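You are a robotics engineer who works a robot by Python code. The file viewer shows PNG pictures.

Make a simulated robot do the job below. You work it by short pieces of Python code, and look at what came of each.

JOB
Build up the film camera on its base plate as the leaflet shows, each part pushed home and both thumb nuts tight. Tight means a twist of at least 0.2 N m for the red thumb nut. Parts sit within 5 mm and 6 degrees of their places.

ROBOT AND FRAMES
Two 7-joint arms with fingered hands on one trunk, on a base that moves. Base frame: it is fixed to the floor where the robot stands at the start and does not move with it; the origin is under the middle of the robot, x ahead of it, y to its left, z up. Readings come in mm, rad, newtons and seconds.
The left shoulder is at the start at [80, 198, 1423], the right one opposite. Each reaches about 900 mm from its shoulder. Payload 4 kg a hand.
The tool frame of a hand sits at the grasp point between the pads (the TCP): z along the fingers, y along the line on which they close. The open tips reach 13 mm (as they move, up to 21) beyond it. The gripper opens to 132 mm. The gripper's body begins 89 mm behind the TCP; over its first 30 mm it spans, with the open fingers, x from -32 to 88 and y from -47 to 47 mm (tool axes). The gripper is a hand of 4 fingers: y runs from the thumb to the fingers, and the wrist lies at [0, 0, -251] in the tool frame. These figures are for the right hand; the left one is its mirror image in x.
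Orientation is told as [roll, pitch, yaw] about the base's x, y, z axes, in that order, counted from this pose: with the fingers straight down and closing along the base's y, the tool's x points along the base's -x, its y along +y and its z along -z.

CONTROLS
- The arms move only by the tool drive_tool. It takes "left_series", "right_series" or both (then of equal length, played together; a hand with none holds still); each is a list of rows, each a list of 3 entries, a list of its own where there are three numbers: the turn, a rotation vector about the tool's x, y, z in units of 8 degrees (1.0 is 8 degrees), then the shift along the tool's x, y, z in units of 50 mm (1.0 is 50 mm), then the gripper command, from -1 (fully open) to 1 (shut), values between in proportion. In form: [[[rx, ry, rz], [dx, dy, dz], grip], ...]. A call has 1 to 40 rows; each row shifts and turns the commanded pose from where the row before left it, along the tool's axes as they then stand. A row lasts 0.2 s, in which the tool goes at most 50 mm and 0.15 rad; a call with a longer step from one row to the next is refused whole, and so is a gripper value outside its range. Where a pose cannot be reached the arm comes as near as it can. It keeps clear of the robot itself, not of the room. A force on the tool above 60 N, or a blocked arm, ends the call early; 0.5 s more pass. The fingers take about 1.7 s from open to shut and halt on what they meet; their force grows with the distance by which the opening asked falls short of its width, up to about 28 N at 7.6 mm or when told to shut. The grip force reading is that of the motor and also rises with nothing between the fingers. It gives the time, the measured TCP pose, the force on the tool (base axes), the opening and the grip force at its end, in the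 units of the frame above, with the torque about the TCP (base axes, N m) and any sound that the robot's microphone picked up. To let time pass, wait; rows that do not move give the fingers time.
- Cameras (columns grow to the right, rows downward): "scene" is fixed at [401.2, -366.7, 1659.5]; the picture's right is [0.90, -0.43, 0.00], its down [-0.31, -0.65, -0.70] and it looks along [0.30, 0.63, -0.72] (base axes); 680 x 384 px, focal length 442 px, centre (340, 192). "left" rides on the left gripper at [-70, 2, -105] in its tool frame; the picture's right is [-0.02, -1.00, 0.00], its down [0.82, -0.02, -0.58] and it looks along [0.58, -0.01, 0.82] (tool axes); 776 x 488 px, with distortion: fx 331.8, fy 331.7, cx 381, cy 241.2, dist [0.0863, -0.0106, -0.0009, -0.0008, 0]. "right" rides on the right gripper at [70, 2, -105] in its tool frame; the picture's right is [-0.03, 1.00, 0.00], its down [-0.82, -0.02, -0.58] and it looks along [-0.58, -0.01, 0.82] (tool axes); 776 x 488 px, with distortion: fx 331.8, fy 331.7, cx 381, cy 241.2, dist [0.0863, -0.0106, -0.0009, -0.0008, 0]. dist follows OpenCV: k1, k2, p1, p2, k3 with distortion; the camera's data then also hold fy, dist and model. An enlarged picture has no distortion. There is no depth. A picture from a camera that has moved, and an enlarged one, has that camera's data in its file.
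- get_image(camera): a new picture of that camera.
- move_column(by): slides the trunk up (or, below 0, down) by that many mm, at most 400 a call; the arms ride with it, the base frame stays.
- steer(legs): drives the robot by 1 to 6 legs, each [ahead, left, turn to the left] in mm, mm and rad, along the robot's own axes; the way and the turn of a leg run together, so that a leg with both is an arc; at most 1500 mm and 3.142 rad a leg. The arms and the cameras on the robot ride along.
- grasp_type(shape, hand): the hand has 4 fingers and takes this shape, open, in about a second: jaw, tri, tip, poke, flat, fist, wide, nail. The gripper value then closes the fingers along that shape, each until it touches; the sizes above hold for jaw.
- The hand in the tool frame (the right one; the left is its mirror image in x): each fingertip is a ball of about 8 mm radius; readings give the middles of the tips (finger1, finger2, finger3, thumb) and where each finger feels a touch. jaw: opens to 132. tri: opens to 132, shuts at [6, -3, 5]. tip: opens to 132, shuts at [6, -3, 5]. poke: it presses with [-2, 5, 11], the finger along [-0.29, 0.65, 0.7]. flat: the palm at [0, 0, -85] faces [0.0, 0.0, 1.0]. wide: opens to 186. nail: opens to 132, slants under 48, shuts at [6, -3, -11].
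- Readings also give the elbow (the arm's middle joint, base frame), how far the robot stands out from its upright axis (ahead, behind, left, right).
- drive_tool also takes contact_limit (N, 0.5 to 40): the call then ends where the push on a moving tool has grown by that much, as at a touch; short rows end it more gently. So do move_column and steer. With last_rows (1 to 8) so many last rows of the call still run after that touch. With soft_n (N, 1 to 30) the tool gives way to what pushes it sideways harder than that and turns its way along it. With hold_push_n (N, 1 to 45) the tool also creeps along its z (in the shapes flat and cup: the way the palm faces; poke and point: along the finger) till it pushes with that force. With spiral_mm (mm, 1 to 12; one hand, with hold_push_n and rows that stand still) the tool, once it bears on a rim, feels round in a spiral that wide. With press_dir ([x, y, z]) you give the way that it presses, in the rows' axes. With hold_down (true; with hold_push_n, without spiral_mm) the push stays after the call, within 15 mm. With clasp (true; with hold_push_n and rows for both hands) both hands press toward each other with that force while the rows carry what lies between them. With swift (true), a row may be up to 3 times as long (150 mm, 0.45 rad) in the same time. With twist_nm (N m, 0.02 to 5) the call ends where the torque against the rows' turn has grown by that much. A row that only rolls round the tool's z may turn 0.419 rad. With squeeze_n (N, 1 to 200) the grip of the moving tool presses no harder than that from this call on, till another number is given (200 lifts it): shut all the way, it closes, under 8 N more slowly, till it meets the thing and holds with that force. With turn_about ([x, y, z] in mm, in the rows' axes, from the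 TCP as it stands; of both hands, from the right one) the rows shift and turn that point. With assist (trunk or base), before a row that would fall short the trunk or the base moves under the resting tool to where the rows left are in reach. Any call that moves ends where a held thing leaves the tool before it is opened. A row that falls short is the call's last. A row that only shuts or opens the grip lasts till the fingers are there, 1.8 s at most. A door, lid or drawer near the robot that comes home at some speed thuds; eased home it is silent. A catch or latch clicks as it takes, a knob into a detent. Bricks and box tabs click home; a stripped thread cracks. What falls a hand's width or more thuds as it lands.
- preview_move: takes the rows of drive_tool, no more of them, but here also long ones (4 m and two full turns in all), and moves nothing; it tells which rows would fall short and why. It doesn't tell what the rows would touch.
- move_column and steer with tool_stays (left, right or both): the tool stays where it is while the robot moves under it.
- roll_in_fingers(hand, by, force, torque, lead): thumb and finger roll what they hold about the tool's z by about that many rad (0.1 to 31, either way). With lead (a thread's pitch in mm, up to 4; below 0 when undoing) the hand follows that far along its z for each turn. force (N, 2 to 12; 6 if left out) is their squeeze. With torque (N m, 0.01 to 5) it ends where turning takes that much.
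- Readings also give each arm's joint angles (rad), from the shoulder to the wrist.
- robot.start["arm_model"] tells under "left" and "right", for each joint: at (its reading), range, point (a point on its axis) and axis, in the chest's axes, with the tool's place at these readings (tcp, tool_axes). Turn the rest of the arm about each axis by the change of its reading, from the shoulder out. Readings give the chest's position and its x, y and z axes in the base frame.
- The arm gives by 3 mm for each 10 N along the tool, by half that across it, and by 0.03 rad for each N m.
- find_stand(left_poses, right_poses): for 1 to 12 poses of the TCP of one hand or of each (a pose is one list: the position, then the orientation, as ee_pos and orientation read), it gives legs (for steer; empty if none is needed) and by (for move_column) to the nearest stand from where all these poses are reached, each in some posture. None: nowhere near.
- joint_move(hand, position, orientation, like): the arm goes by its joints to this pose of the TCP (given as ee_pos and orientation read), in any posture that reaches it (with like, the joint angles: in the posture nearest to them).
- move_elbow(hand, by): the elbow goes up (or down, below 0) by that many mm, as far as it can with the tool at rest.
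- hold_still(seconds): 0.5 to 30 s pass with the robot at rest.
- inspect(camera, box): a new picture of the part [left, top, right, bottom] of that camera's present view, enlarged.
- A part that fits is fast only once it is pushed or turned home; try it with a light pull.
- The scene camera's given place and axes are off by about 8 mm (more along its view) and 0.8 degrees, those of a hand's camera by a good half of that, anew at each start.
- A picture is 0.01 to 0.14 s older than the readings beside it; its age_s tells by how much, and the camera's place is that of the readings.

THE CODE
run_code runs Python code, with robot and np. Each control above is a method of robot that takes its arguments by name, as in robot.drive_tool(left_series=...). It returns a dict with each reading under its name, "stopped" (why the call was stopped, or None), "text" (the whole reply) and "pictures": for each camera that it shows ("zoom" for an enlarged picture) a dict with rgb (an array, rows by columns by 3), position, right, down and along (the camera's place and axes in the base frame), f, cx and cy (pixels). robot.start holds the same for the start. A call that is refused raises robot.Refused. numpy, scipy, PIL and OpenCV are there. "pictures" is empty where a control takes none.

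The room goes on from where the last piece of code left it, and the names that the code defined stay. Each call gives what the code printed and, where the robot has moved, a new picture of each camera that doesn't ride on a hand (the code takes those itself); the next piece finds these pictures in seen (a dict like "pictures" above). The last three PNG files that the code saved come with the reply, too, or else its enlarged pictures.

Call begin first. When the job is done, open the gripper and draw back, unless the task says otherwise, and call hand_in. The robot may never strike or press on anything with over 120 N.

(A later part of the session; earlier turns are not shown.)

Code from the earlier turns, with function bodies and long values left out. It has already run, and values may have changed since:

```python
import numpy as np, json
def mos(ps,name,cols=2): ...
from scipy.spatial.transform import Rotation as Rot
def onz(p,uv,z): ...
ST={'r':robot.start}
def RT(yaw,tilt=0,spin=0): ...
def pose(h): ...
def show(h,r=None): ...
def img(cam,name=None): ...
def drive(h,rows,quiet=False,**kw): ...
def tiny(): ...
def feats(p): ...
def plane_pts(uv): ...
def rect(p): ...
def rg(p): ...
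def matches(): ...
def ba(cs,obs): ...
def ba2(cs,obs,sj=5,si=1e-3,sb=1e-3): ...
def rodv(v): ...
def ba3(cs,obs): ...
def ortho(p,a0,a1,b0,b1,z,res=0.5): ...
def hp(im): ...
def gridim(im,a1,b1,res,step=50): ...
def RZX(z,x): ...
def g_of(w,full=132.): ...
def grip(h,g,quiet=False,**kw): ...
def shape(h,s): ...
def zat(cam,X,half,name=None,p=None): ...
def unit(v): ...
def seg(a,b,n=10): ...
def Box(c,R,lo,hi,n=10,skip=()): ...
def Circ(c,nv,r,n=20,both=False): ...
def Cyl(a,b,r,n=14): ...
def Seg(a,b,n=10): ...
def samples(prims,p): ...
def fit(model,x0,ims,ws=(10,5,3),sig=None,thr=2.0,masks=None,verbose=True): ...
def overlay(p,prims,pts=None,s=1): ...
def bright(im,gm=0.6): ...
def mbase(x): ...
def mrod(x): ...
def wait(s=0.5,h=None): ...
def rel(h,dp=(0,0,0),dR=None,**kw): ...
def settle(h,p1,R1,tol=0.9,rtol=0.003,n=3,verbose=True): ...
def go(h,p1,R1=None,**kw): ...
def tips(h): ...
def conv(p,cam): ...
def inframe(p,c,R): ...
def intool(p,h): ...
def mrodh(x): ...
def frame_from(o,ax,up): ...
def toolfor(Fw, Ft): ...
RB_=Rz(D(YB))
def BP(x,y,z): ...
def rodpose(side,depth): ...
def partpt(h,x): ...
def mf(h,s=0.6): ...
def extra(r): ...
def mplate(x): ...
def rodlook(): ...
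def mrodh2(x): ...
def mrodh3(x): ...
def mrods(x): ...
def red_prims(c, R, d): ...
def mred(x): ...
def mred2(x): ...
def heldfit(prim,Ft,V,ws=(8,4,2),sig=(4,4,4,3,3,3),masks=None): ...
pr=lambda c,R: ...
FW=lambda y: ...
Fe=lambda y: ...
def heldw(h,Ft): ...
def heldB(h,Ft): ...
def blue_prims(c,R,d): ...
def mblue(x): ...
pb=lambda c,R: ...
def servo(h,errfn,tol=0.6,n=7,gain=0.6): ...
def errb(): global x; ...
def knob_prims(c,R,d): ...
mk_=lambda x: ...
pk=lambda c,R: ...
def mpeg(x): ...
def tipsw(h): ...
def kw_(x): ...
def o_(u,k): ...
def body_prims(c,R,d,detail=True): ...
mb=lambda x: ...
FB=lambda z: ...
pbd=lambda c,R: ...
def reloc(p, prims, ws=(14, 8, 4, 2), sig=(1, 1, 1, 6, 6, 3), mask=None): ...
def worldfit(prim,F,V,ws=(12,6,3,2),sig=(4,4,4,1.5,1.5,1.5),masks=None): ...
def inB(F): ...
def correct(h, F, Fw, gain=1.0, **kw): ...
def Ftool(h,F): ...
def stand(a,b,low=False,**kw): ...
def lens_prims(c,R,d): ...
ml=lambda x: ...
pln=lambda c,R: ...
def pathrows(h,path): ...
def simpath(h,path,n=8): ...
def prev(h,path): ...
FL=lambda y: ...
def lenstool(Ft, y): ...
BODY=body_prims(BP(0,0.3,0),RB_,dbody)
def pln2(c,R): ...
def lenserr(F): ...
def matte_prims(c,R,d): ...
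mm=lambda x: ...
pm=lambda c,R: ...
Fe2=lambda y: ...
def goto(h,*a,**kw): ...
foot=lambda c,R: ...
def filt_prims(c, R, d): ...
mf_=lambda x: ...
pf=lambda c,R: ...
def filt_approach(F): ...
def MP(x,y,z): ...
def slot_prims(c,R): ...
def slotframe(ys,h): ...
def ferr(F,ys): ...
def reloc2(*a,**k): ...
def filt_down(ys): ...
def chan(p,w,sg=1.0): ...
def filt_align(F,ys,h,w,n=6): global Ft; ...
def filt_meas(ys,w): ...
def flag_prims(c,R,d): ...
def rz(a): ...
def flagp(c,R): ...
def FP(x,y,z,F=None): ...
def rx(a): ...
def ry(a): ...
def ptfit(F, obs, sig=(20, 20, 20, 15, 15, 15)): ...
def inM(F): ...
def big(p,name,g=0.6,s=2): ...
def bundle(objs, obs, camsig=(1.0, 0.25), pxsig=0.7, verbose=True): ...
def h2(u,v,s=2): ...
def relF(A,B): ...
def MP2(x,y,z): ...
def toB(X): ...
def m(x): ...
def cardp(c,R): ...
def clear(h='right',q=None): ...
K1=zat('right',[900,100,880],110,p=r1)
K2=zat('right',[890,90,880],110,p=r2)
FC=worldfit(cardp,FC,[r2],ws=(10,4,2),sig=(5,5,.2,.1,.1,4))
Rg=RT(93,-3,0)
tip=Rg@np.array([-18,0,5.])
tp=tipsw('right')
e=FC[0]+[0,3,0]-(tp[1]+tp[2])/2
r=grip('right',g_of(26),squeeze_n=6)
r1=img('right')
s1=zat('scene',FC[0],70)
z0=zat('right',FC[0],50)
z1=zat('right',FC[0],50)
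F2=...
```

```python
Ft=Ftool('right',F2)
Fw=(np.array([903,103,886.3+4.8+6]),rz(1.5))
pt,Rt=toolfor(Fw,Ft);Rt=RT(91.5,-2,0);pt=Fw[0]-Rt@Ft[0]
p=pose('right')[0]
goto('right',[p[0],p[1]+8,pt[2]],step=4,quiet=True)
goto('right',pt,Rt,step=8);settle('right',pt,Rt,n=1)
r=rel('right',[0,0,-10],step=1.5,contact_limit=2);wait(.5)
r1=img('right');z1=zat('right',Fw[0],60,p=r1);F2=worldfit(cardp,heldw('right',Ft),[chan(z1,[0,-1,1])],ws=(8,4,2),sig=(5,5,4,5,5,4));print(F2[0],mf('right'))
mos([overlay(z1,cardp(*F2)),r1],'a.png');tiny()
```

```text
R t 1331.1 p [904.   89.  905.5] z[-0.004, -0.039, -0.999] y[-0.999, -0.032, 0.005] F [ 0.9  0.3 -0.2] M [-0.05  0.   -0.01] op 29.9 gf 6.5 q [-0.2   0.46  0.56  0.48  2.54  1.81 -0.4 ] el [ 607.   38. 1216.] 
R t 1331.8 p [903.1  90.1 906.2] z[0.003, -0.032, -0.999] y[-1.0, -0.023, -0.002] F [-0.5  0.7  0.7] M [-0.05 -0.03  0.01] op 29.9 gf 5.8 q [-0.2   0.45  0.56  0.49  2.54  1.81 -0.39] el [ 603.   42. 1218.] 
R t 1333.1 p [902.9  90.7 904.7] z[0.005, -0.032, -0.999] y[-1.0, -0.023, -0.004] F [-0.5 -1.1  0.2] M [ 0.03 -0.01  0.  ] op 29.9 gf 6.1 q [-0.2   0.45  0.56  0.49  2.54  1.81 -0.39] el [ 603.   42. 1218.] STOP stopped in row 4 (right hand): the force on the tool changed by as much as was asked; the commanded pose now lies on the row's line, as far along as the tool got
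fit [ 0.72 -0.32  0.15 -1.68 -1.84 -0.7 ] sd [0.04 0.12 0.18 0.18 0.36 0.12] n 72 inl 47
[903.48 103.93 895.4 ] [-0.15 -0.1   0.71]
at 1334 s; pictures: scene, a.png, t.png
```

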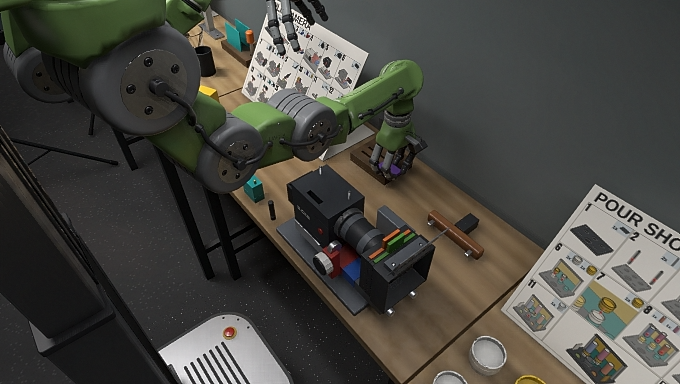

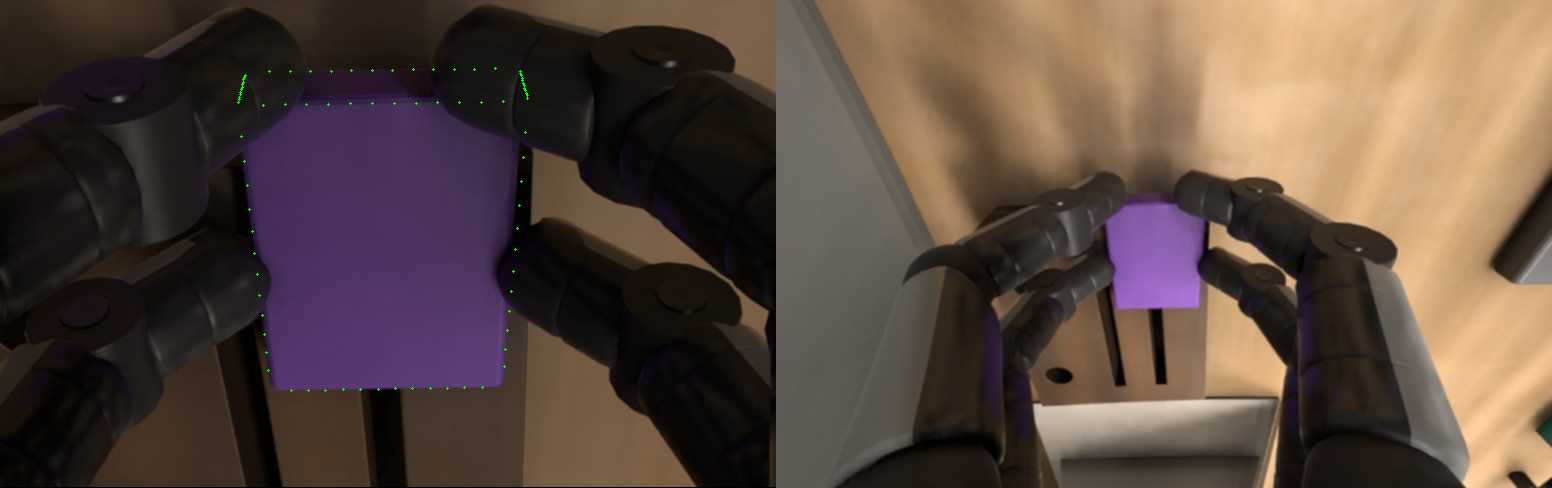

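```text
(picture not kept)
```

```python
r=rel('right',[0,0,-5],step=1,contact_limit=2.5);print(mf('right'),heldw('right',Ft)[0],tipsw('right'))
s1=zat('scene',Fw[0],80)
print('rack',onz(K1,(454,236),891.3),onz(K2,(410,272),891.3))
mos([s1],'a.png',1);tiny()
```

```text
R t 1335.6 p [902.6  90.4 904.7] z[0.003, -0.03, -1.0] y[-1.0, -0.023, -0.002] F [-0.6 -0.6  0.6] M [0.03 0.   0.01] op 29.9 gf 5.9 q [-0.2   0.45  0.56  0.49  2.54  1.81 -0.39] el [ 603.   42. 1218.] STOP stopped in row 5 (right hand): the force on the tool changed by as much as was asked; the commanded pose now lies on the row's line, as far along as the tool got
[-0.04 -0.04  0.92] [902.43 103.81 895.25] [[888.06  71.95 903.65]
 [877.86 107.5  899.08]
 [927.53 109.15 899.46]
 [920.39  71.46 902.65]]
rack [877.22  91.6  891.3 ] [879.82  89.33 891.3 ]
at 1336 s; pictures: scene, a.png, t.png
```

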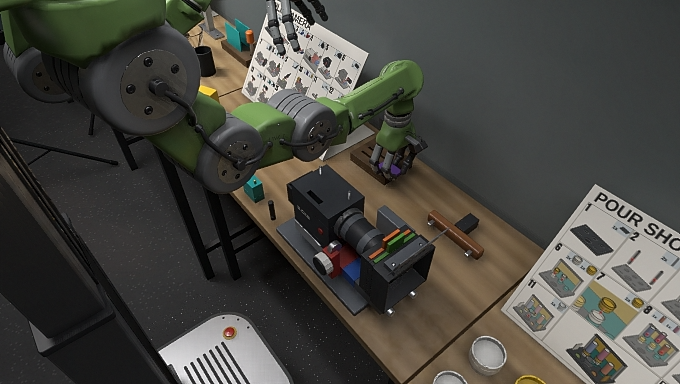

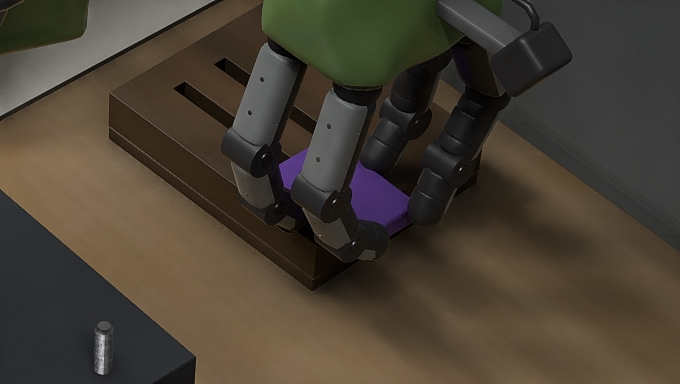

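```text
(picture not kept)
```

```python
r=rel('right',[0,-4,0.3],step=2,contact_limit=4);print(heldw('right',Ft)[0])
r=rel('right',[0,0,-2],step=1,contact_limit=2)
drive('right',[[[0,0,0],[0,0,0],float(g_of(w))] for w in (36,42,48,54)]);wait(.5)
rel('right',[0,-4,14],step=4,quiet=True);rel('right',[0,-18,0],step=5);wait(.5)
r1=img('right');z1=zat('right',Fw[0],60,p=r1);FC=worldfit(cardp,(np.array([903,99.5,895.6]),rz(1.5)),[chan(z1,[0,-1,1])],ws=(12,6,3,2),sig=(5,5,.5,.3,.3,4));print(FC)
mos([overlay(z1,cardp(*FC),tipsw('right')),r1],'a.png');tiny()
```

```text
R t 1337.2 p [902.2  87.2 904. ] z[0.005, -0.03, -1.0] y[-1.0, -0.023, -0.004] F [0.5 1.3 1.6] M [0.03 0.   0.03] op 29.9 gf 5.9 q [-0.19  0.44  0.57  0.5   2.54  1.81 -0.4 ] el [ 603.   36. 1213.] 
[902.21 100.7  894.58]
R t 1338.4 p [902.4  87.3 904.1] z[0.003, -0.03, -1.0] y[-1.0, -0.023, -0.002] F [ 0.5 -0.   2.1] M [ 0.02 -0.04  0.01] op 29.9 gf 5.6 q [-0.19  0.44  0.56  0.49  2.54  1.81 -0.4 ] el [ 602.   33. 1214.] STOP stopped in row 2 (right hand): the force on the tool changed by as much as was asked; the commanded pose now lies on the row's line, as far along as the tool got
R t 1340.4 p [902.   86.6 903.1] z[0.003, -0.032, -0.999] y[-1.0, -0.023, -0.002] F [-0.6  0.7 -0.9] M [ 0.02 -0.    0.03] op 54.0 gf 0.1 q [-0.19  0.44  0.57  0.49  2.54  1.81 -0.4 ] el [ 600.   36. 1216.] 
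R t 1343.1 p [900.8  65.1 915.9] z[0.003, -0.03, -1.0] y[-1.0, -0.023, -0.002] F [0.  0.6 0.4] M [0.03 0.   0.02] op 53.8 gf 0.0 q [-0.15  0.39  0.63  0.52  2.52  1.87 -0.46] el [ 596.   29. 1214.] 
fit [-1.05  0.38 -0.17 -0.7   0.07 -0.51] sd [0.04 0.1  0.15 0.17 0.25 0.1 ] n 84 inl 63
(array([901.95,  99.88, 895.43]), array([[ 1.  , -0.02,  0.  ],
       [ 0.02,  1.  ,  0.01],
       [-0.  , -0.01,  1.  ]]))
at 1344 s; pictures: scene, a.png, t.png
```

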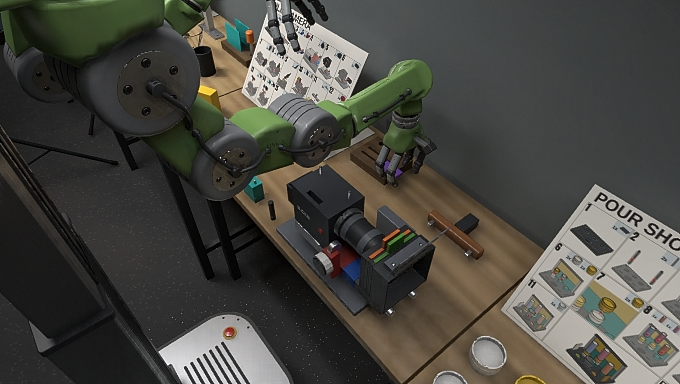

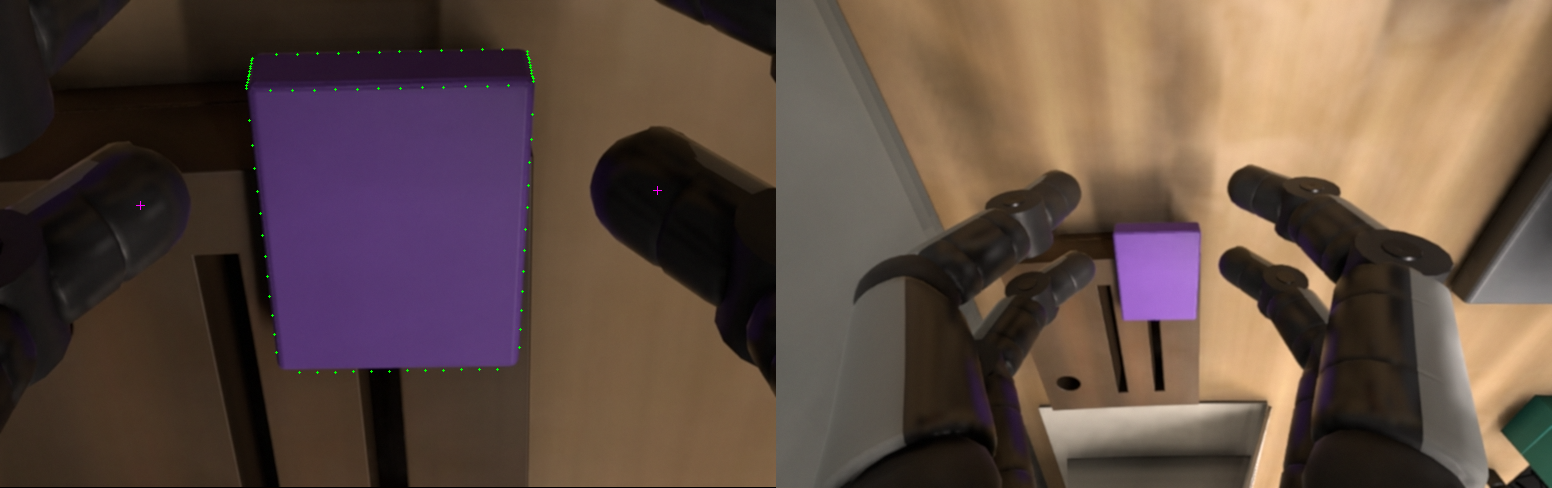

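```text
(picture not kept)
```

```python
Rg=RT(91,25,0);tip=Rg@np.array([-18,0,5.]);tc=np.array([902.3,81,895.6])
goto('right',tc+[0,-2,16]-tip,Rg,step=4,rstep=0.06,quiet=True);settle('right',tc+[0,-1,14]-tip,Rg)
tp=tipsw('right');e=tc-(tp[1]+tp[2])/2;print(e)
r=rel('right',e,step=2,contact_limit=2.5)
for i in range(3):
    tp=tipsw('right');e=tc-(tp[1]+tp[2])/2;print(e,mf('right'))
    if np.abs(e).max()<1.0:break
    r=rel('right',e*0.7,step=2,contact_limit=2.5,quiet=True)
r=grip('right',g_of(26),squeeze_n=6);wait(.5)
r=grip('right',g_of(20),squeeze_n=10);wait(.5);print((tipsw('right')-FC[0])@FC[1],ST['r']['right_touch'])
r=rel('right',[0,-1,15],step=3,check=False);wait(1)
r1=img('right');z1=zat('right',FC[0]+[0,0,15],50,p=r1);F2=worldfit(cardp,(FC[0]+[0,-1,15],FC[1]),[chan(z1,[0,-1,1])],ws=(16,8,4,2),sig=(3,3,3,5,5,4))
mos([overlay(z1,cardp(*F2),tipsw('right')),r1],'a.png');tiny();print((tipsw('right')-F2[0])@F2[1])
```

```text
Traceback (most recent call last):
  File "code178", line 2, in <module>
    goto('right',tc+[0,-2,16]-tip,Rg,step=4,rstep=0.06,quiet=True);settle('right',tc+[0,-1,14]-tip,Rg)
    ~~~~^^^^^^^^^^^^^^^^^^^^^^^^^^^^^^^^^^^^^^^^^^^^^^^^^^^^^^^^^^
  File "code106", line 3, in goto
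    r=_goto(h,*a,**kw)
  File "code15", line 27, in goto
    raise RuntimeError(pv['text'].split('\n')[0])
RuntimeError: right hand would fall short: row 8 (row 8: joint 5 at its end (1 is at the shoulder); short by 3.0 mm and 0.052 rad; another posture of the arm reaches the last pose; with assist the robot looks for a place from which the rows are in reach)
at 1344 s; pictures: scene
```

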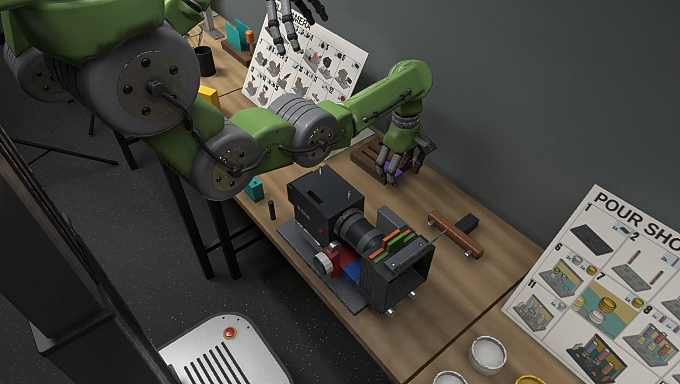

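```python
Rg=RT(91,15,0);tip=Rg@np.array([-18,0,5.]);tc=np.array([902.3,81,895.6])
goto('right',tc+[0,-2,16]-tip,Rg,step=4,rstep=0.06,quiet=True);settle('right',tc+[0,-1,14]-tip,Rg);print(clear())
tp=tipsw('right');e=tc-(tp[1]+tp[2])/2;print(e)
r=rel('right',e,step=2,contact_limit=2.5)
for i in range(3):
    tp=tipsw('right');e=tc-(tp[1]+tp[2])/2;print(e,mf('right'))
    if np.abs(e).max()<1.0:break
    r=rel('right',e*0.7,step=2,contact_limit=2.5,quiet=True)
r=grip('right',g_of(26),squeeze_n=6);wait(.5)
r=grip('right',g_of(20),squeeze_n=10);wait(.5);print((tipsw('right')-FC[0])@FC[1],ST['r']['right_touch'])
r=rel('right',[0,-1,15],step=3,check=False);wait(1)
r1=img('right');z1=zat('right',FC[0]+[0,0,15],50,p=r1);F2=worldfit(cardp,(FC[0]+[0,-1,15],FC[1]),[chan(z1,[0,-1,1])],ws=(16,8,4,2),sig=(3,3,3,5,5,4))
mos([overlay(z1,cardp(*F2),tipsw('right')),r1],'a.png');tiny();print((tipsw('right')-F2[0])@F2[1])
```

```text
R t 1346.8 p [903.4  62.1 910.8] z[-0.01, 0.262, -0.965] y[-1.0, -0.016, 0.006] F [0.6 0.4 0.3] M [0.01 0.06 0.  ] op 53.8 gf 0.1 q [-0.01  0.41  0.57  0.53  2.83  1.84 -0.6 ] el [ 601.   -6. 1212.] 
{'body': 74, 'matte': 60, 'lens': 108}
[ -1.61  -0.63 -14.69]
R t 1348.8 p [901.5  61.  894.6] z[-0.012, 0.261, -0.965] y[-1.0, -0.016, 0.008] F [ 0.8 -0.5  0.1] M [-0.   -0.01 -0.01] op 53.8 gf 0.0 q [-0.01  0.42  0.53  0.52  2.85  1.79 -0.59] el [ 599.   -8. 1208.] 
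[0.29 0.45 1.53] [ 0.18 -0.27 -0.04]
[ 0.76 -0.59  0.93] [ 0.04 -0.28  0.  ]
R t 1355.7 p [901.1  62.1 895.2] z[-0.012, 0.261, -0.965] y[-1.0, -0.016, 0.008] F [ 0.7  0.3 -0.2] M [0.01 0.01 0.02] op 32.9 gf 5.8 q [-0.01  0.42  0.53  0.52  2.85  1.79 -0.59] el [ 602.   -7. 1206.] 
R t 1361.4 p [901.1  62.1 895.2] z[-0.012, 0.261, -0.965] y[-1.0, -0.016, 0.008] F [-0.2  0.1 -1.1] M [ 0.    0.01 -0.03] op 29.5 gf 10.3 q [-0.01  0.42  0.53  0.52  2.85  1.79 -0.59] el [ 602.   -7. 1206.] 
[[-11.11 -55.24  -6.83]
 [-26.23 -18.84  -0.89]
 [ 24.57 -19.06  -1.05]
 [ 15.18 -55.84  -8.3 ]] [None, [-17.4, 18.6, 4.8], [-18.1, -21.4, 5.9], None]
R t 1363.4 p [901.5  60.4 911.6] z[-0.008, 0.262, -0.965] y[-1.0, -0.017, 0.004] F [ 0.1  0.7 -0.6] M [-0.   -0.02 -0.01] op 29.5 gf 9.8 q [-0.01  0.39  0.58  0.54  2.82  1.85 -0.61] el [ 597.   -5. 1206.] 
fit [ 0.3  -2.21 -0.76 -2.49  0.09 -0.15] sd [0.03 0.13 0.08 0.09 0.22 0.07] n 80 inl 58
[[-10.79 -53.48  -7.21]
 [-26.05 -17.42   0.27]
 [ 24.75 -17.45   0.23]
 [ 15.51 -53.92  -8.64]]
at 1365 s; pictures: scene, a.png, t.png
```

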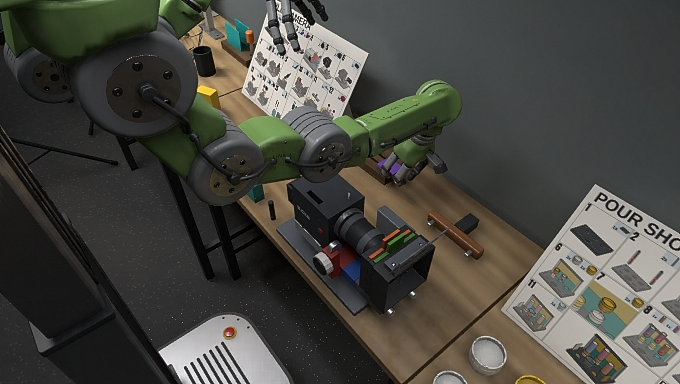

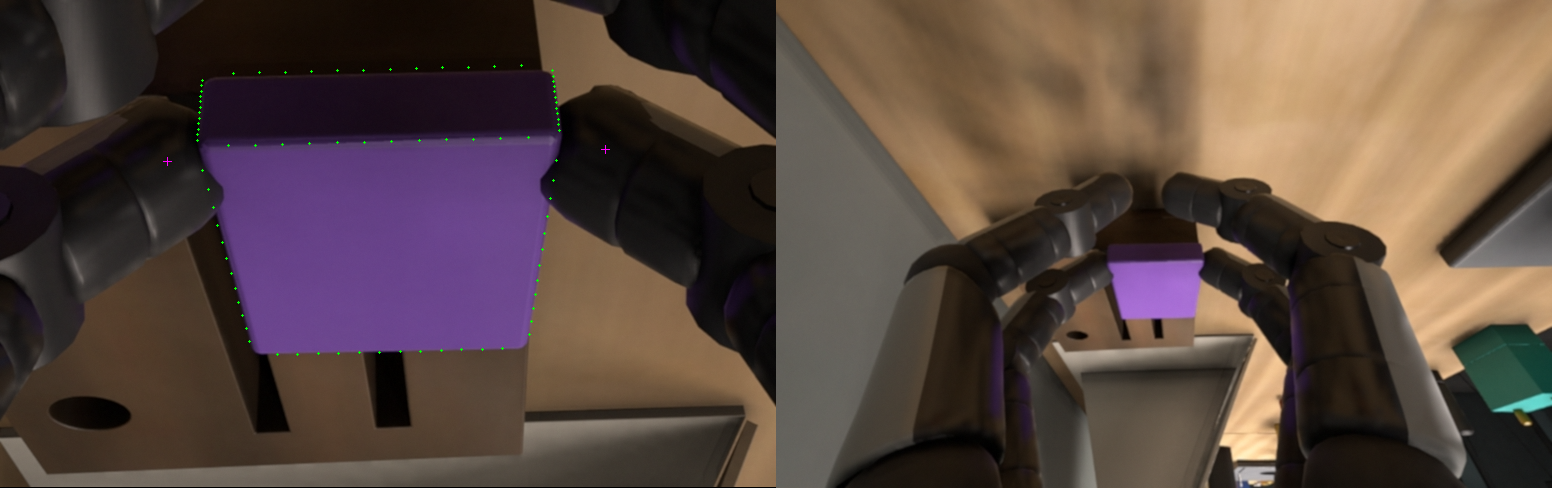

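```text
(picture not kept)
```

```python
Ft=Ftool('right',F2)
goto('right',[895,60,1000],RT(95,5),step=20,rstep=0.06,quiet=True)
goto('right',[880,50,1120],RT(130,-15),step=20,rstep=0.08);print(clear())
stand(110,160);show('right');show('left')
Rup=RB_@np.array([[0,0,-1],[1,0,0],[0,-1,0.]]);print(np.linalg.det(Rup))
# card frame: x width, y length (free end +y), z thickness normal
Rup=RB_@np.array([[0,0,-1],[1,0,0],[0,-1,0.]])
def slotF(h): return (BP(-30.95,59.87,110+h+27.4),Rup)
pt,Rt=toolfor(slotF(15),Ft);print(pt,Rt,RT(180,-75))
prev('right',[([680,25,1130],RT(160,-40)),(pt+[0,0,25],Rt),(pt-[0,0,48],Rt)])
wait(.5);z1=zat('right',heldw('right',Ft)[0],50);F3=worldfit(cardp,heldw('right',Ft),[chan(z1,[0,-1,1])],ws=(16,8,4,2),sig=(3,3,3,5,5,4))
mos([overlay(z1,cardp(*F3))],'a.png',1);tiny()
```

```text
R t 1370.4 p [ 878.8   49.9 1117.3] z[0.165, -0.201, -0.966] y[-0.765, -0.644, 0.004] F [ 0.  -0.8  0. ] M [-0.02  0.05 -0.01] op 29.5 gf 9.3 q [-0.23  0.04  1.43  0.51  2.03  2.33 -1.41] el [ 548.   31. 1276.] 
{'body': 150, 'matte': 142, 'lens': 192}
base [114.55 157.07   0.21] None chest [ 113.84  160.53 1426.4 ]
R t 1372.6 p [ 696.9   22.5 1119.7] z[0.168, -0.202, -0.965] y[-0.765, -0.644, 0.002] F [ 0.5 -0.8 -0.9] M [-0.03  0.05 -0.02] op 29.5 gf 10.6 q [-0.23  0.04  1.42  0.51  2.03  2.33 -1.41] el [ 368.    7. 1275.] 
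L t 1372.6 p [ 620.   281.7 1212.1] z[0.211, -0.369, -0.905] y[-0.865, -0.503, 0.003] F [0.  0.6 0. ] M [-0.01  0.02 -0.02] op 131.6 gf 0.0 q [ 0.04 -0.3   1.66  0.94  1.65 -2.77 -1.19] el [ 317.  364. 1265.] 
0.9999999999999999
[ 623.98   27.27 1118.67] [[ 0.31  0.01  0.95]
 [ 0.   -1.    0.  ]
 [ 0.95  0.   -0.31]] [[ 0.26 -0.    0.97]
 [-0.   -1.   -0.  ]
 [ 0.97  0.   -0.26]]
  sim [ 680.   25. 1130.] [-0.33 -0.57  1.52  1.09  2.17  1.78 -1.52] el [ 256.  -15. 1217.] err 0.000
  sim [ 623.98   27.27 1143.67] [-0.32 -1.07  1.12  1.77  2.44  0.76 -1.26] el [  96.  -69. 1179.] err 0.000
  sim [ 623.98   27.27 1070.67] [-0.32 -0.96  0.94  1.67  2.34  0.59 -1.03] el [  94.  -70. 1161.] err 0.001
10 every row is in reach
fit [-1.62  0.37 -1.18 -0.97 -0.83 -0.22] sd [0.06 0.06 0.14 0.14 0.13 0.1 ] n 83 inl 64
at 1373 s; pictures: scene, a.png, t.png
```

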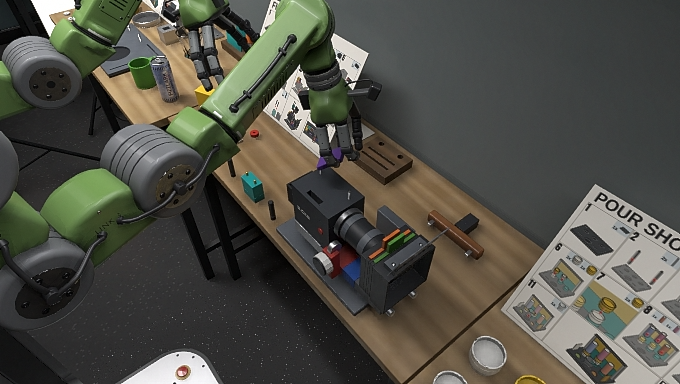

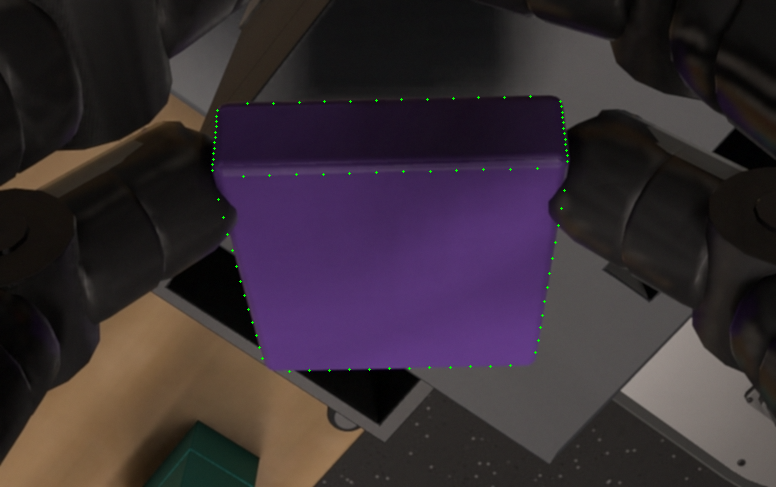

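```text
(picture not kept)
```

```python
Ft=Ftool('right',F3)
goto('right',[720,25,1140],RT(150,-30),step=20,rstep=0.08,quiet=True)
stand(10,150);show('right')
pt,Rt=toolfor(slotF(15),Ft)
prev('right',[([640,25,1150],RT(170,-55)),(pt+[0,0,25],Rt),(pt-[0,0,48],Rt)])
goto('right',[640,25,1150],RT(170,-55),step=20,rstep=0.08,quiet=True)
goto('right',pt+[0,0,25],Rt,step=20,rstep=0.08,quiet=True)
go('right',pt,Rt,step=8);wait(.5)
Fh=heldw('right',Ft)
r1=img('right');z1=zat('right',Fh[0]-[0,0,15],60,p=r1);s1=zat('scene',Fh[0]-[0,0,15],80);l1=img('left')
mos([overlay(z1,cardp(*Fh)+BODY),overlay(s1,cardp(*Fh)+BODY),r1,l1],'a.png');tiny()
```

```text
base [  6.88 153.48  -0.08] None chest [   4.62  154.75 1426.8 ]
R t 1378.9 p [ 609.5   17.2 1140.5] z[0.431, -0.256, -0.865] y[-0.506, -0.863, 0.003] F [-0.5  0.3 -0.2] M [-0.03 -0.02 -0.01] op 29.5 gf 10.4 q [-0.29 -0.15  1.46  0.72  2.09  2.03 -1.54] el [ 227.   -0. 1254.] 
  sim [ 640.   25. 1150.] [-0.29 -0.46  1.33  1.14  2.35  1.34 -1.49] el [ 158.  -22. 1197.] err 0.000
  sim [ 624.58   28.4  1145.42] [-0.23 -0.66  1.18  1.37  2.6   0.81 -1.46] el [  95.  -41. 1167.] err 0.000
  sim [ 624.58   28.4  1072.42] [-0.23 -0.61  1.02  1.3   2.56  0.61 -1.29] el [  88.  -42. 1150.] err 0.001
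7 every row is in reach
R t 1385.3 p [ 625.    28.3 1121.4] z[0.944, 0.005, -0.331] y[0.009, -1.0, 0.011] F [-0.3 -0.1 -0.8] M [-0.02  0.03  0.04] op 29.5 gf 9.8 q [-0.23 -0.66  1.12  1.38  2.59  0.75 -1.41] el [  90.  -42. 1161.]
at 1386 s; pictures: scene, a.png, t.png
```

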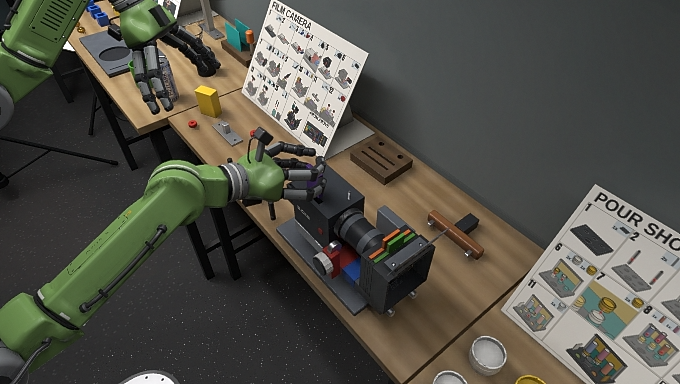

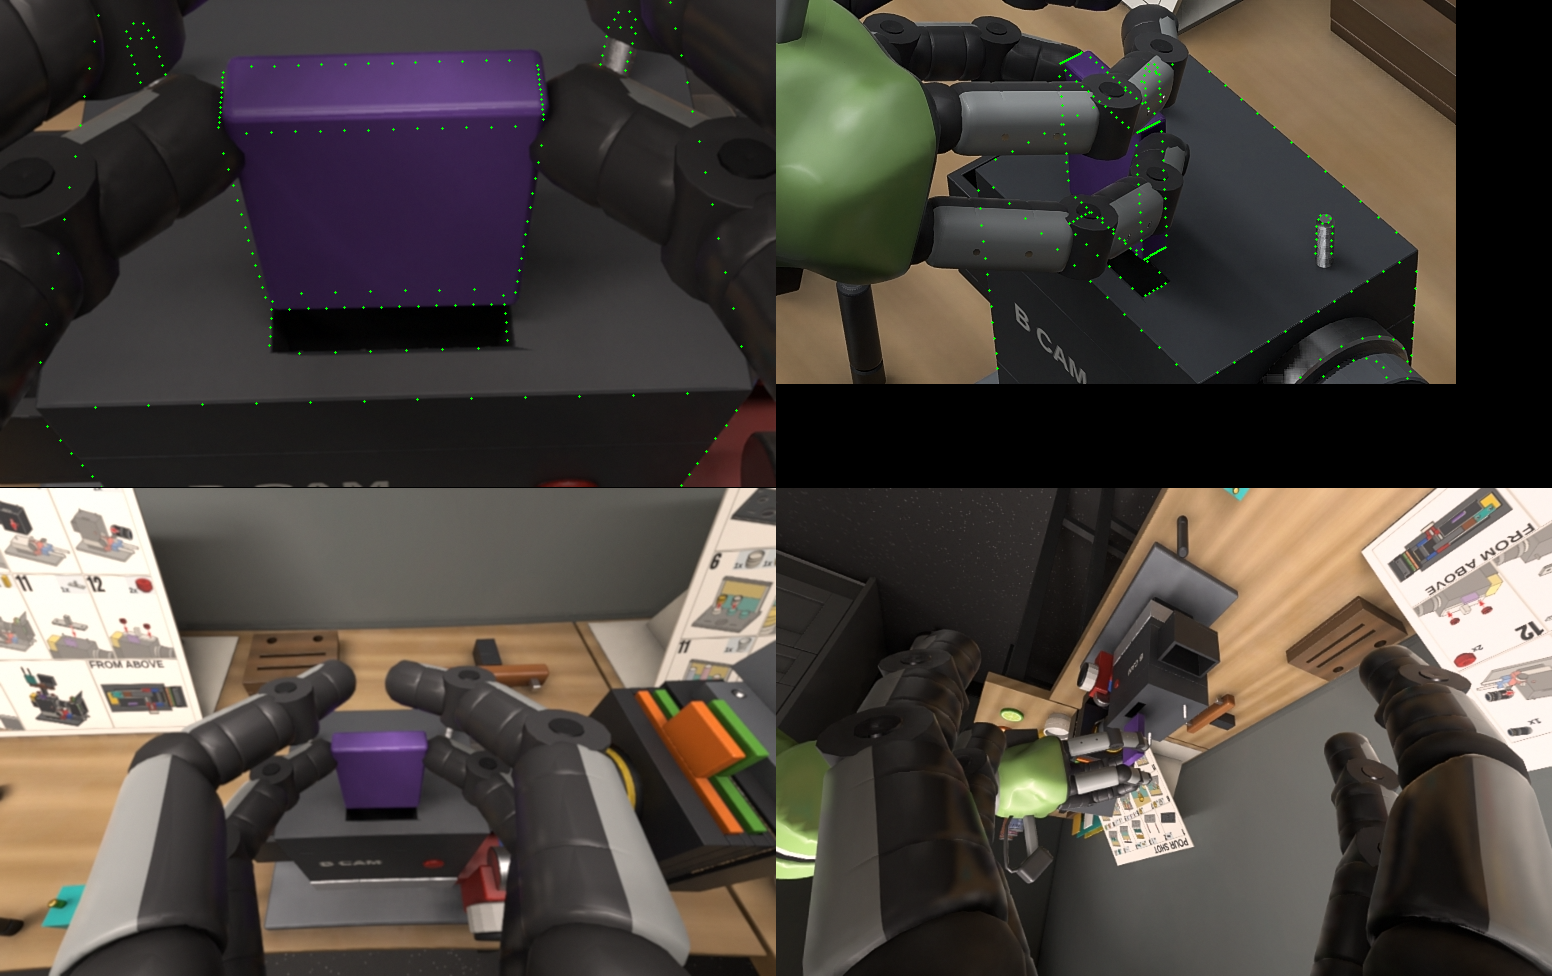

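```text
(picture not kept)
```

```python
goto('left',[625,185,1110],RT(-90,32,180));wait(.8)
def topprims():
    cs_=[BP(-30.95+i*5.4,59.87+j*20.34,109.79) for i,j in ((-1,-1),(1,-1),(1,1),(-1,1))]
    return [Seg(cs_[i],cs_[(i+1)%4],8) for i in range(4)]
def meas_card(Fh):
    z1=zat('right',Fh[0]-[0,0,15],60);zl=zat('left',Fh[0]-[0,0,20],70)
    a=reloc2(z1,BODY+topprims(),ws=(8,4,2));b=reloc2(zl,BODY+topprims(),ws=(12,6,3,2));print(a.round(1),b.round(1))
    F=worldfit(cardp,Fh,[chan(z1,[0,-1,1]),chan(zl,[0,-1,1])],ws=(12,6,3,2),sig=(3,3,3,4,4,3))
    mos([overlay(z1,cardp(*F)+BODY),overlay(zl,cardp(*F)+BODY),bright(z1['rgb']),bright(zl['rgb'])],'a.png')
    print('bottom',toB(F[0]+F[1][:,1]*27.4)-[-30.95,59.87,109.8],'rot',np.degrees(Rot.from_matrix(F[1]@Rup.T).as_rotvec()));return F
F=meas_card(heldw('right',Ft));tiny()
```

```text
L t 1390.1 p [ 631.   185.1 1108.4] z[-0.004, -0.53, -0.848] y[-1.0, -0.001, 0.005] F [-0.1  0.3  0. ] M [-0.   -0.01  0.01] op 131.6 gf 0.0 q [-0.06  0.46  0.75  0.73  1.45 -2.34 -2.02] el [ 330.  336. 1249.] 
[-0.2 -0.8  0.5  0.6 -2.8 -2.1] [ 0.2  1.4  2.   0.4  4.8 -0.2]
fit [-0.12  0.63 -0.39 -0.26  2.83  0.41] sd [0.04 0.03 0.05 0.1  0.08 0.17] n 114 inl 78
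bottom [ 0.66 -0.7  15.32] rot [-0.49  2.57  0.37]
at 1391 s; pictures: scene, a.png, t.png
```

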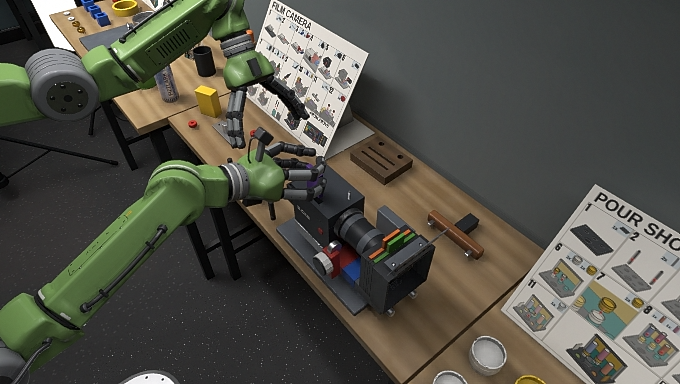

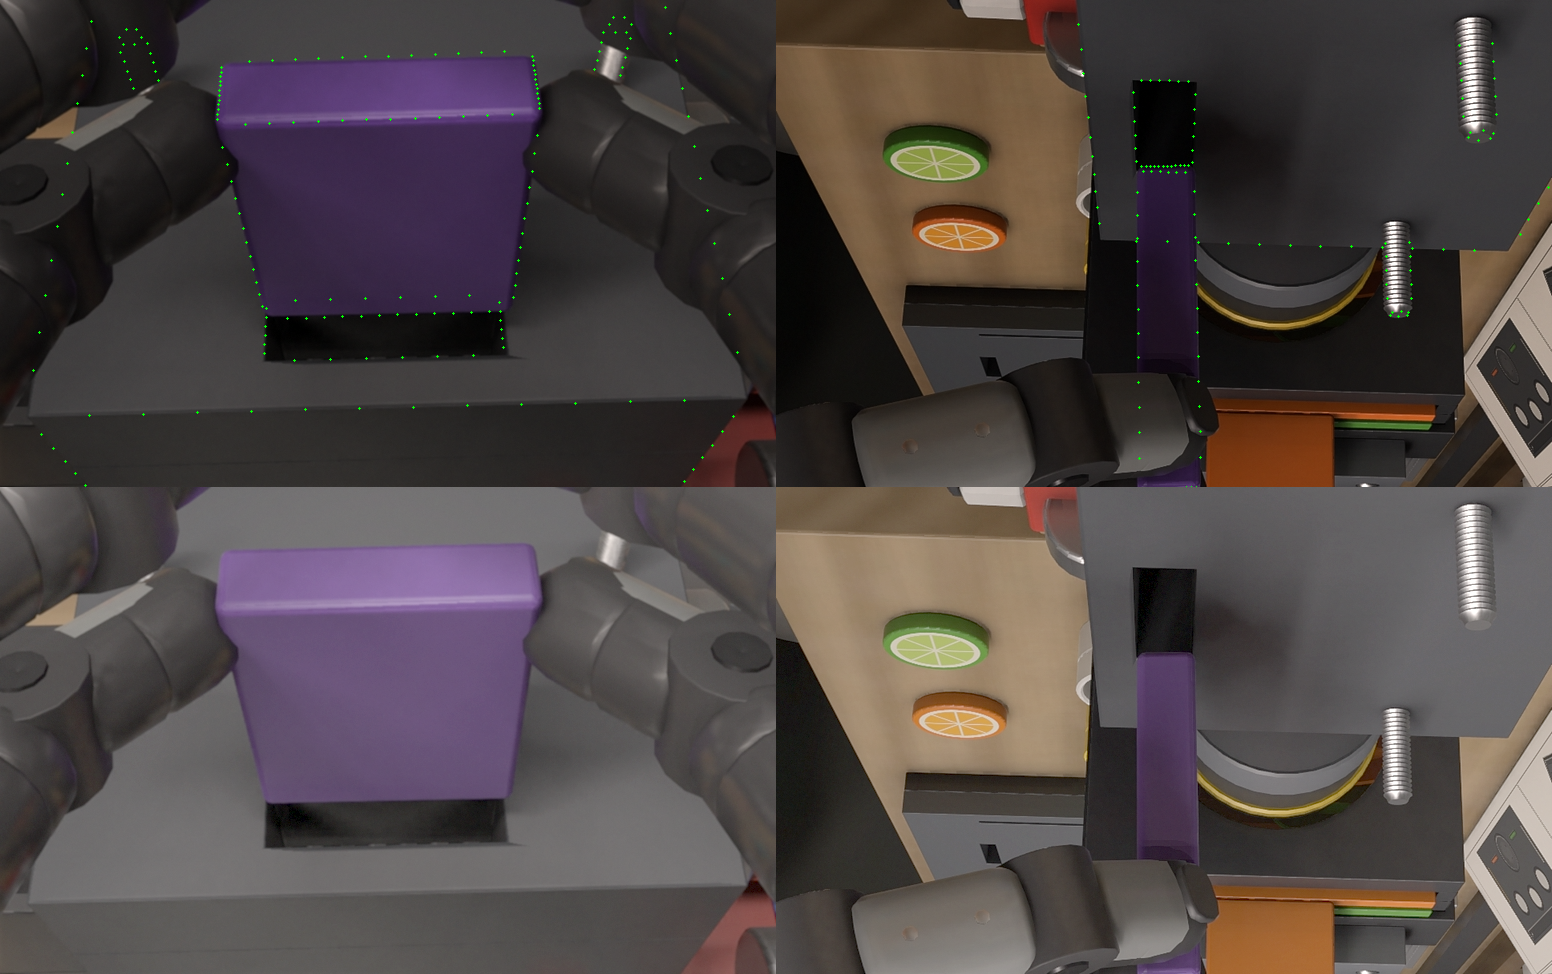

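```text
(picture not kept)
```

```python
Ft=Ftool('right',F)
correct('right',F,slotF(5),step=3,rstep=0.03);wait(.6)
F=meas_card(heldw('right',Ft));tiny()
```

```text
[-0.7 -0.7  1.5  6.8 -3.8 -1. ] [ 0.3 -1.1 -1.3 -5.3  4.1 -0.8]
fit [ 1.92 -0.53  0.05  0.06 -0.35  0.24] sd [0.03 0.03 0.05 0.09 0.07 0.12] n 133 inl 95
bottom [ 1.53 -0.6   4.34] rot [-0.12 -0.52  0.4 ]
at 1395 s; pictures: scene, a.png, t.png
```

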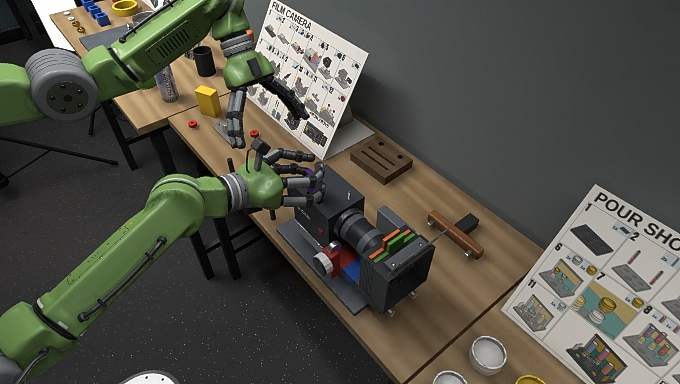

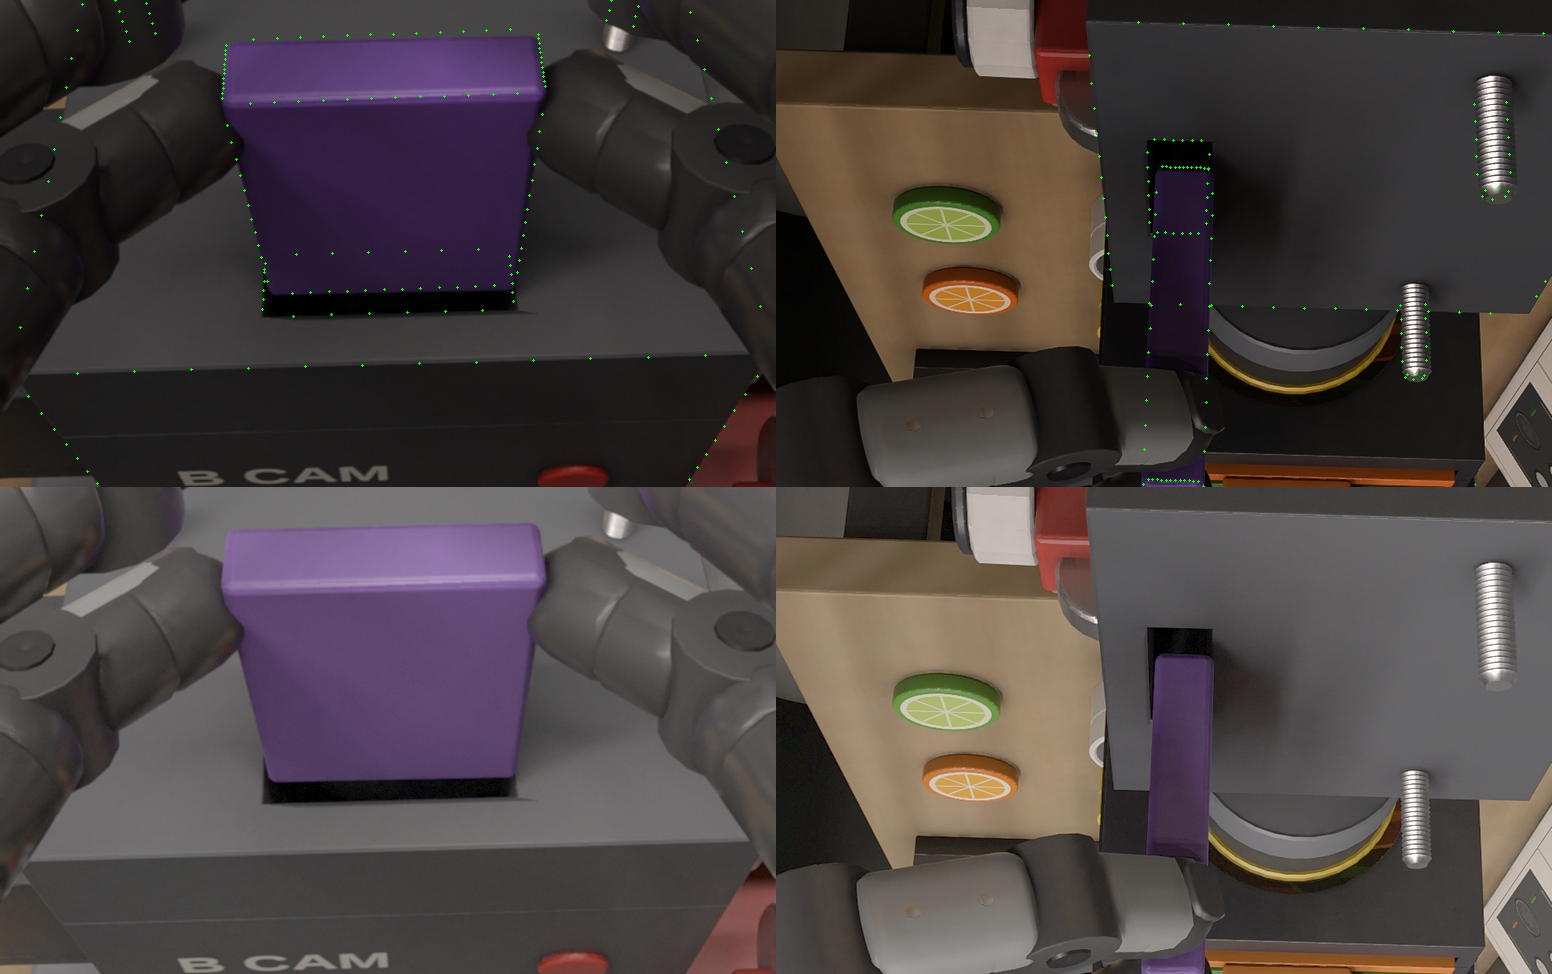

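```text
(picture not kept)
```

```python
Ft=Ftool('right',F)
r=rel('right',[-1.2,0.5,-2],step=1.5,contact_limit=2,quiet=True)
r=rel('right',[0,0,-8],step=1.2,contact_limit=2);wait(.6);print(mf('right'))
F=meas_card(heldw('right',Ft));tiny()
```

```text
R t 1399.6 p [ 619.8   29.  1099.4] z[0.957, 0.004, -0.289] y[0.006, -1.0, 0.004] F [ 0.  -0.3  0.3] M [ 0.    0.   -0.03] op 29.5 gf 10.2 q [-0.23 -0.66  1.03  1.39  2.54  0.62 -1.28] el [  78.  -44. 1151.] 
[ 0.22  0.26 -0.29]
[ 0.1 -0.1 -0.4  0.5  3.7 -1.5] [ 1.9 -0.6 -0.8 -4.3 -3.2  0.4]
fit [ 0.63 -1.31 -0.83 -1.16 -1.53 -0.56] sd [0.04 0.05 0.07 0.12 0.1  0.13] n 122 inl 76
bottom [ 0.42 -1.15 -6.97] rot [-1.26 -1.86  0.01]
at 1401 s; pictures: scene, a.png, t.png
```

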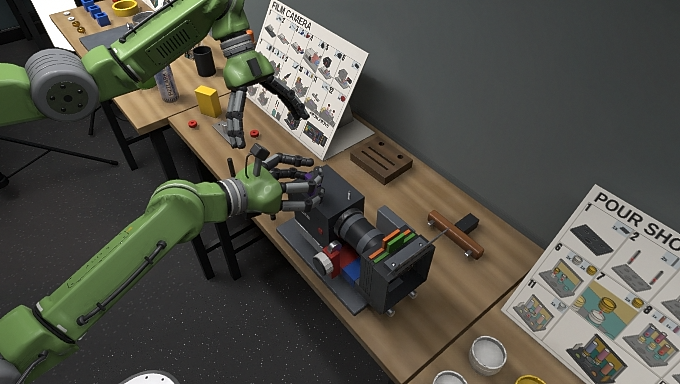

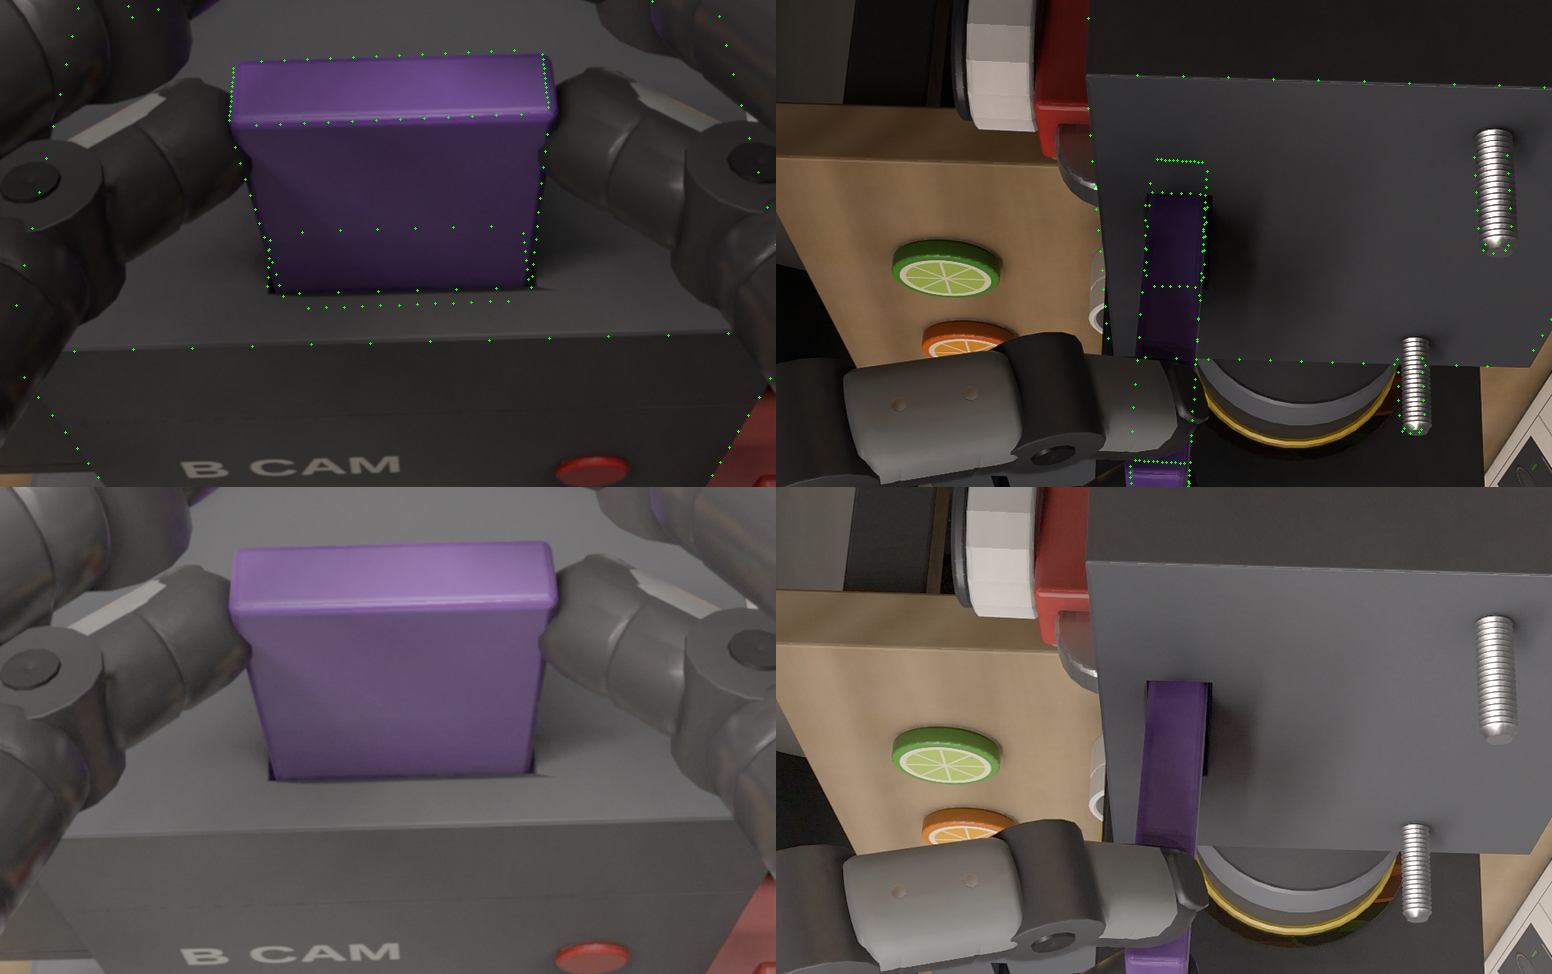

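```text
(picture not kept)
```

```python
Ft=Ftool('right',F)
r=rel('right',[1,0,-6],step=1.5,contact_limit=3,quiet=True)
r=rel('right',[0,0,-26],step=1.5,contact_limit=4);wait(.6);print(mf('right'),ST['r']['right_touch'],toB(tipsw('right')[1]))
F=meas_card(heldw('right',Ft));tiny()
```

```text
R t 1408.3 p [ 620.7   28.3 1075.9] z[0.958, 0.006, -0.288] y[0.008, -1.0, 0.004] F [0.1 0.3 1. ] M [-0.02 -0.04  0.04] op 29.5 gf 9.9 q [-0.23 -0.63  0.98  1.36  2.51  0.56 -1.21] el [  79.  -46. 1143.] STOP stopped in row 17 (right hand): the force on the tool changed by as much as was asked; the commanded pose now lies on the row's line, as far along as the tool got
[ 0.95 -0.08  2.17] [None, [-17.6, 18.7, 5.2], [-17.6, -20.3, 4.9], None] [-34.35  34.9  126.98]
[-1.  -0.1  1.5 -2.3  1.5 -0.8] [ 0.6 -3.7  0.1  9.1  1.5  5.1]
fit [ 0.24  0.15 -0.26  2.16  2.22  0.82] sd [0.06 0.06 0.05 0.15 0.15 0.19] n 107 inl 51
bottom [  0.13  -0.57 -30.84] rot [0.92 0.29 0.93]
at 1410 s; pictures: scene, a.png, t.png
```

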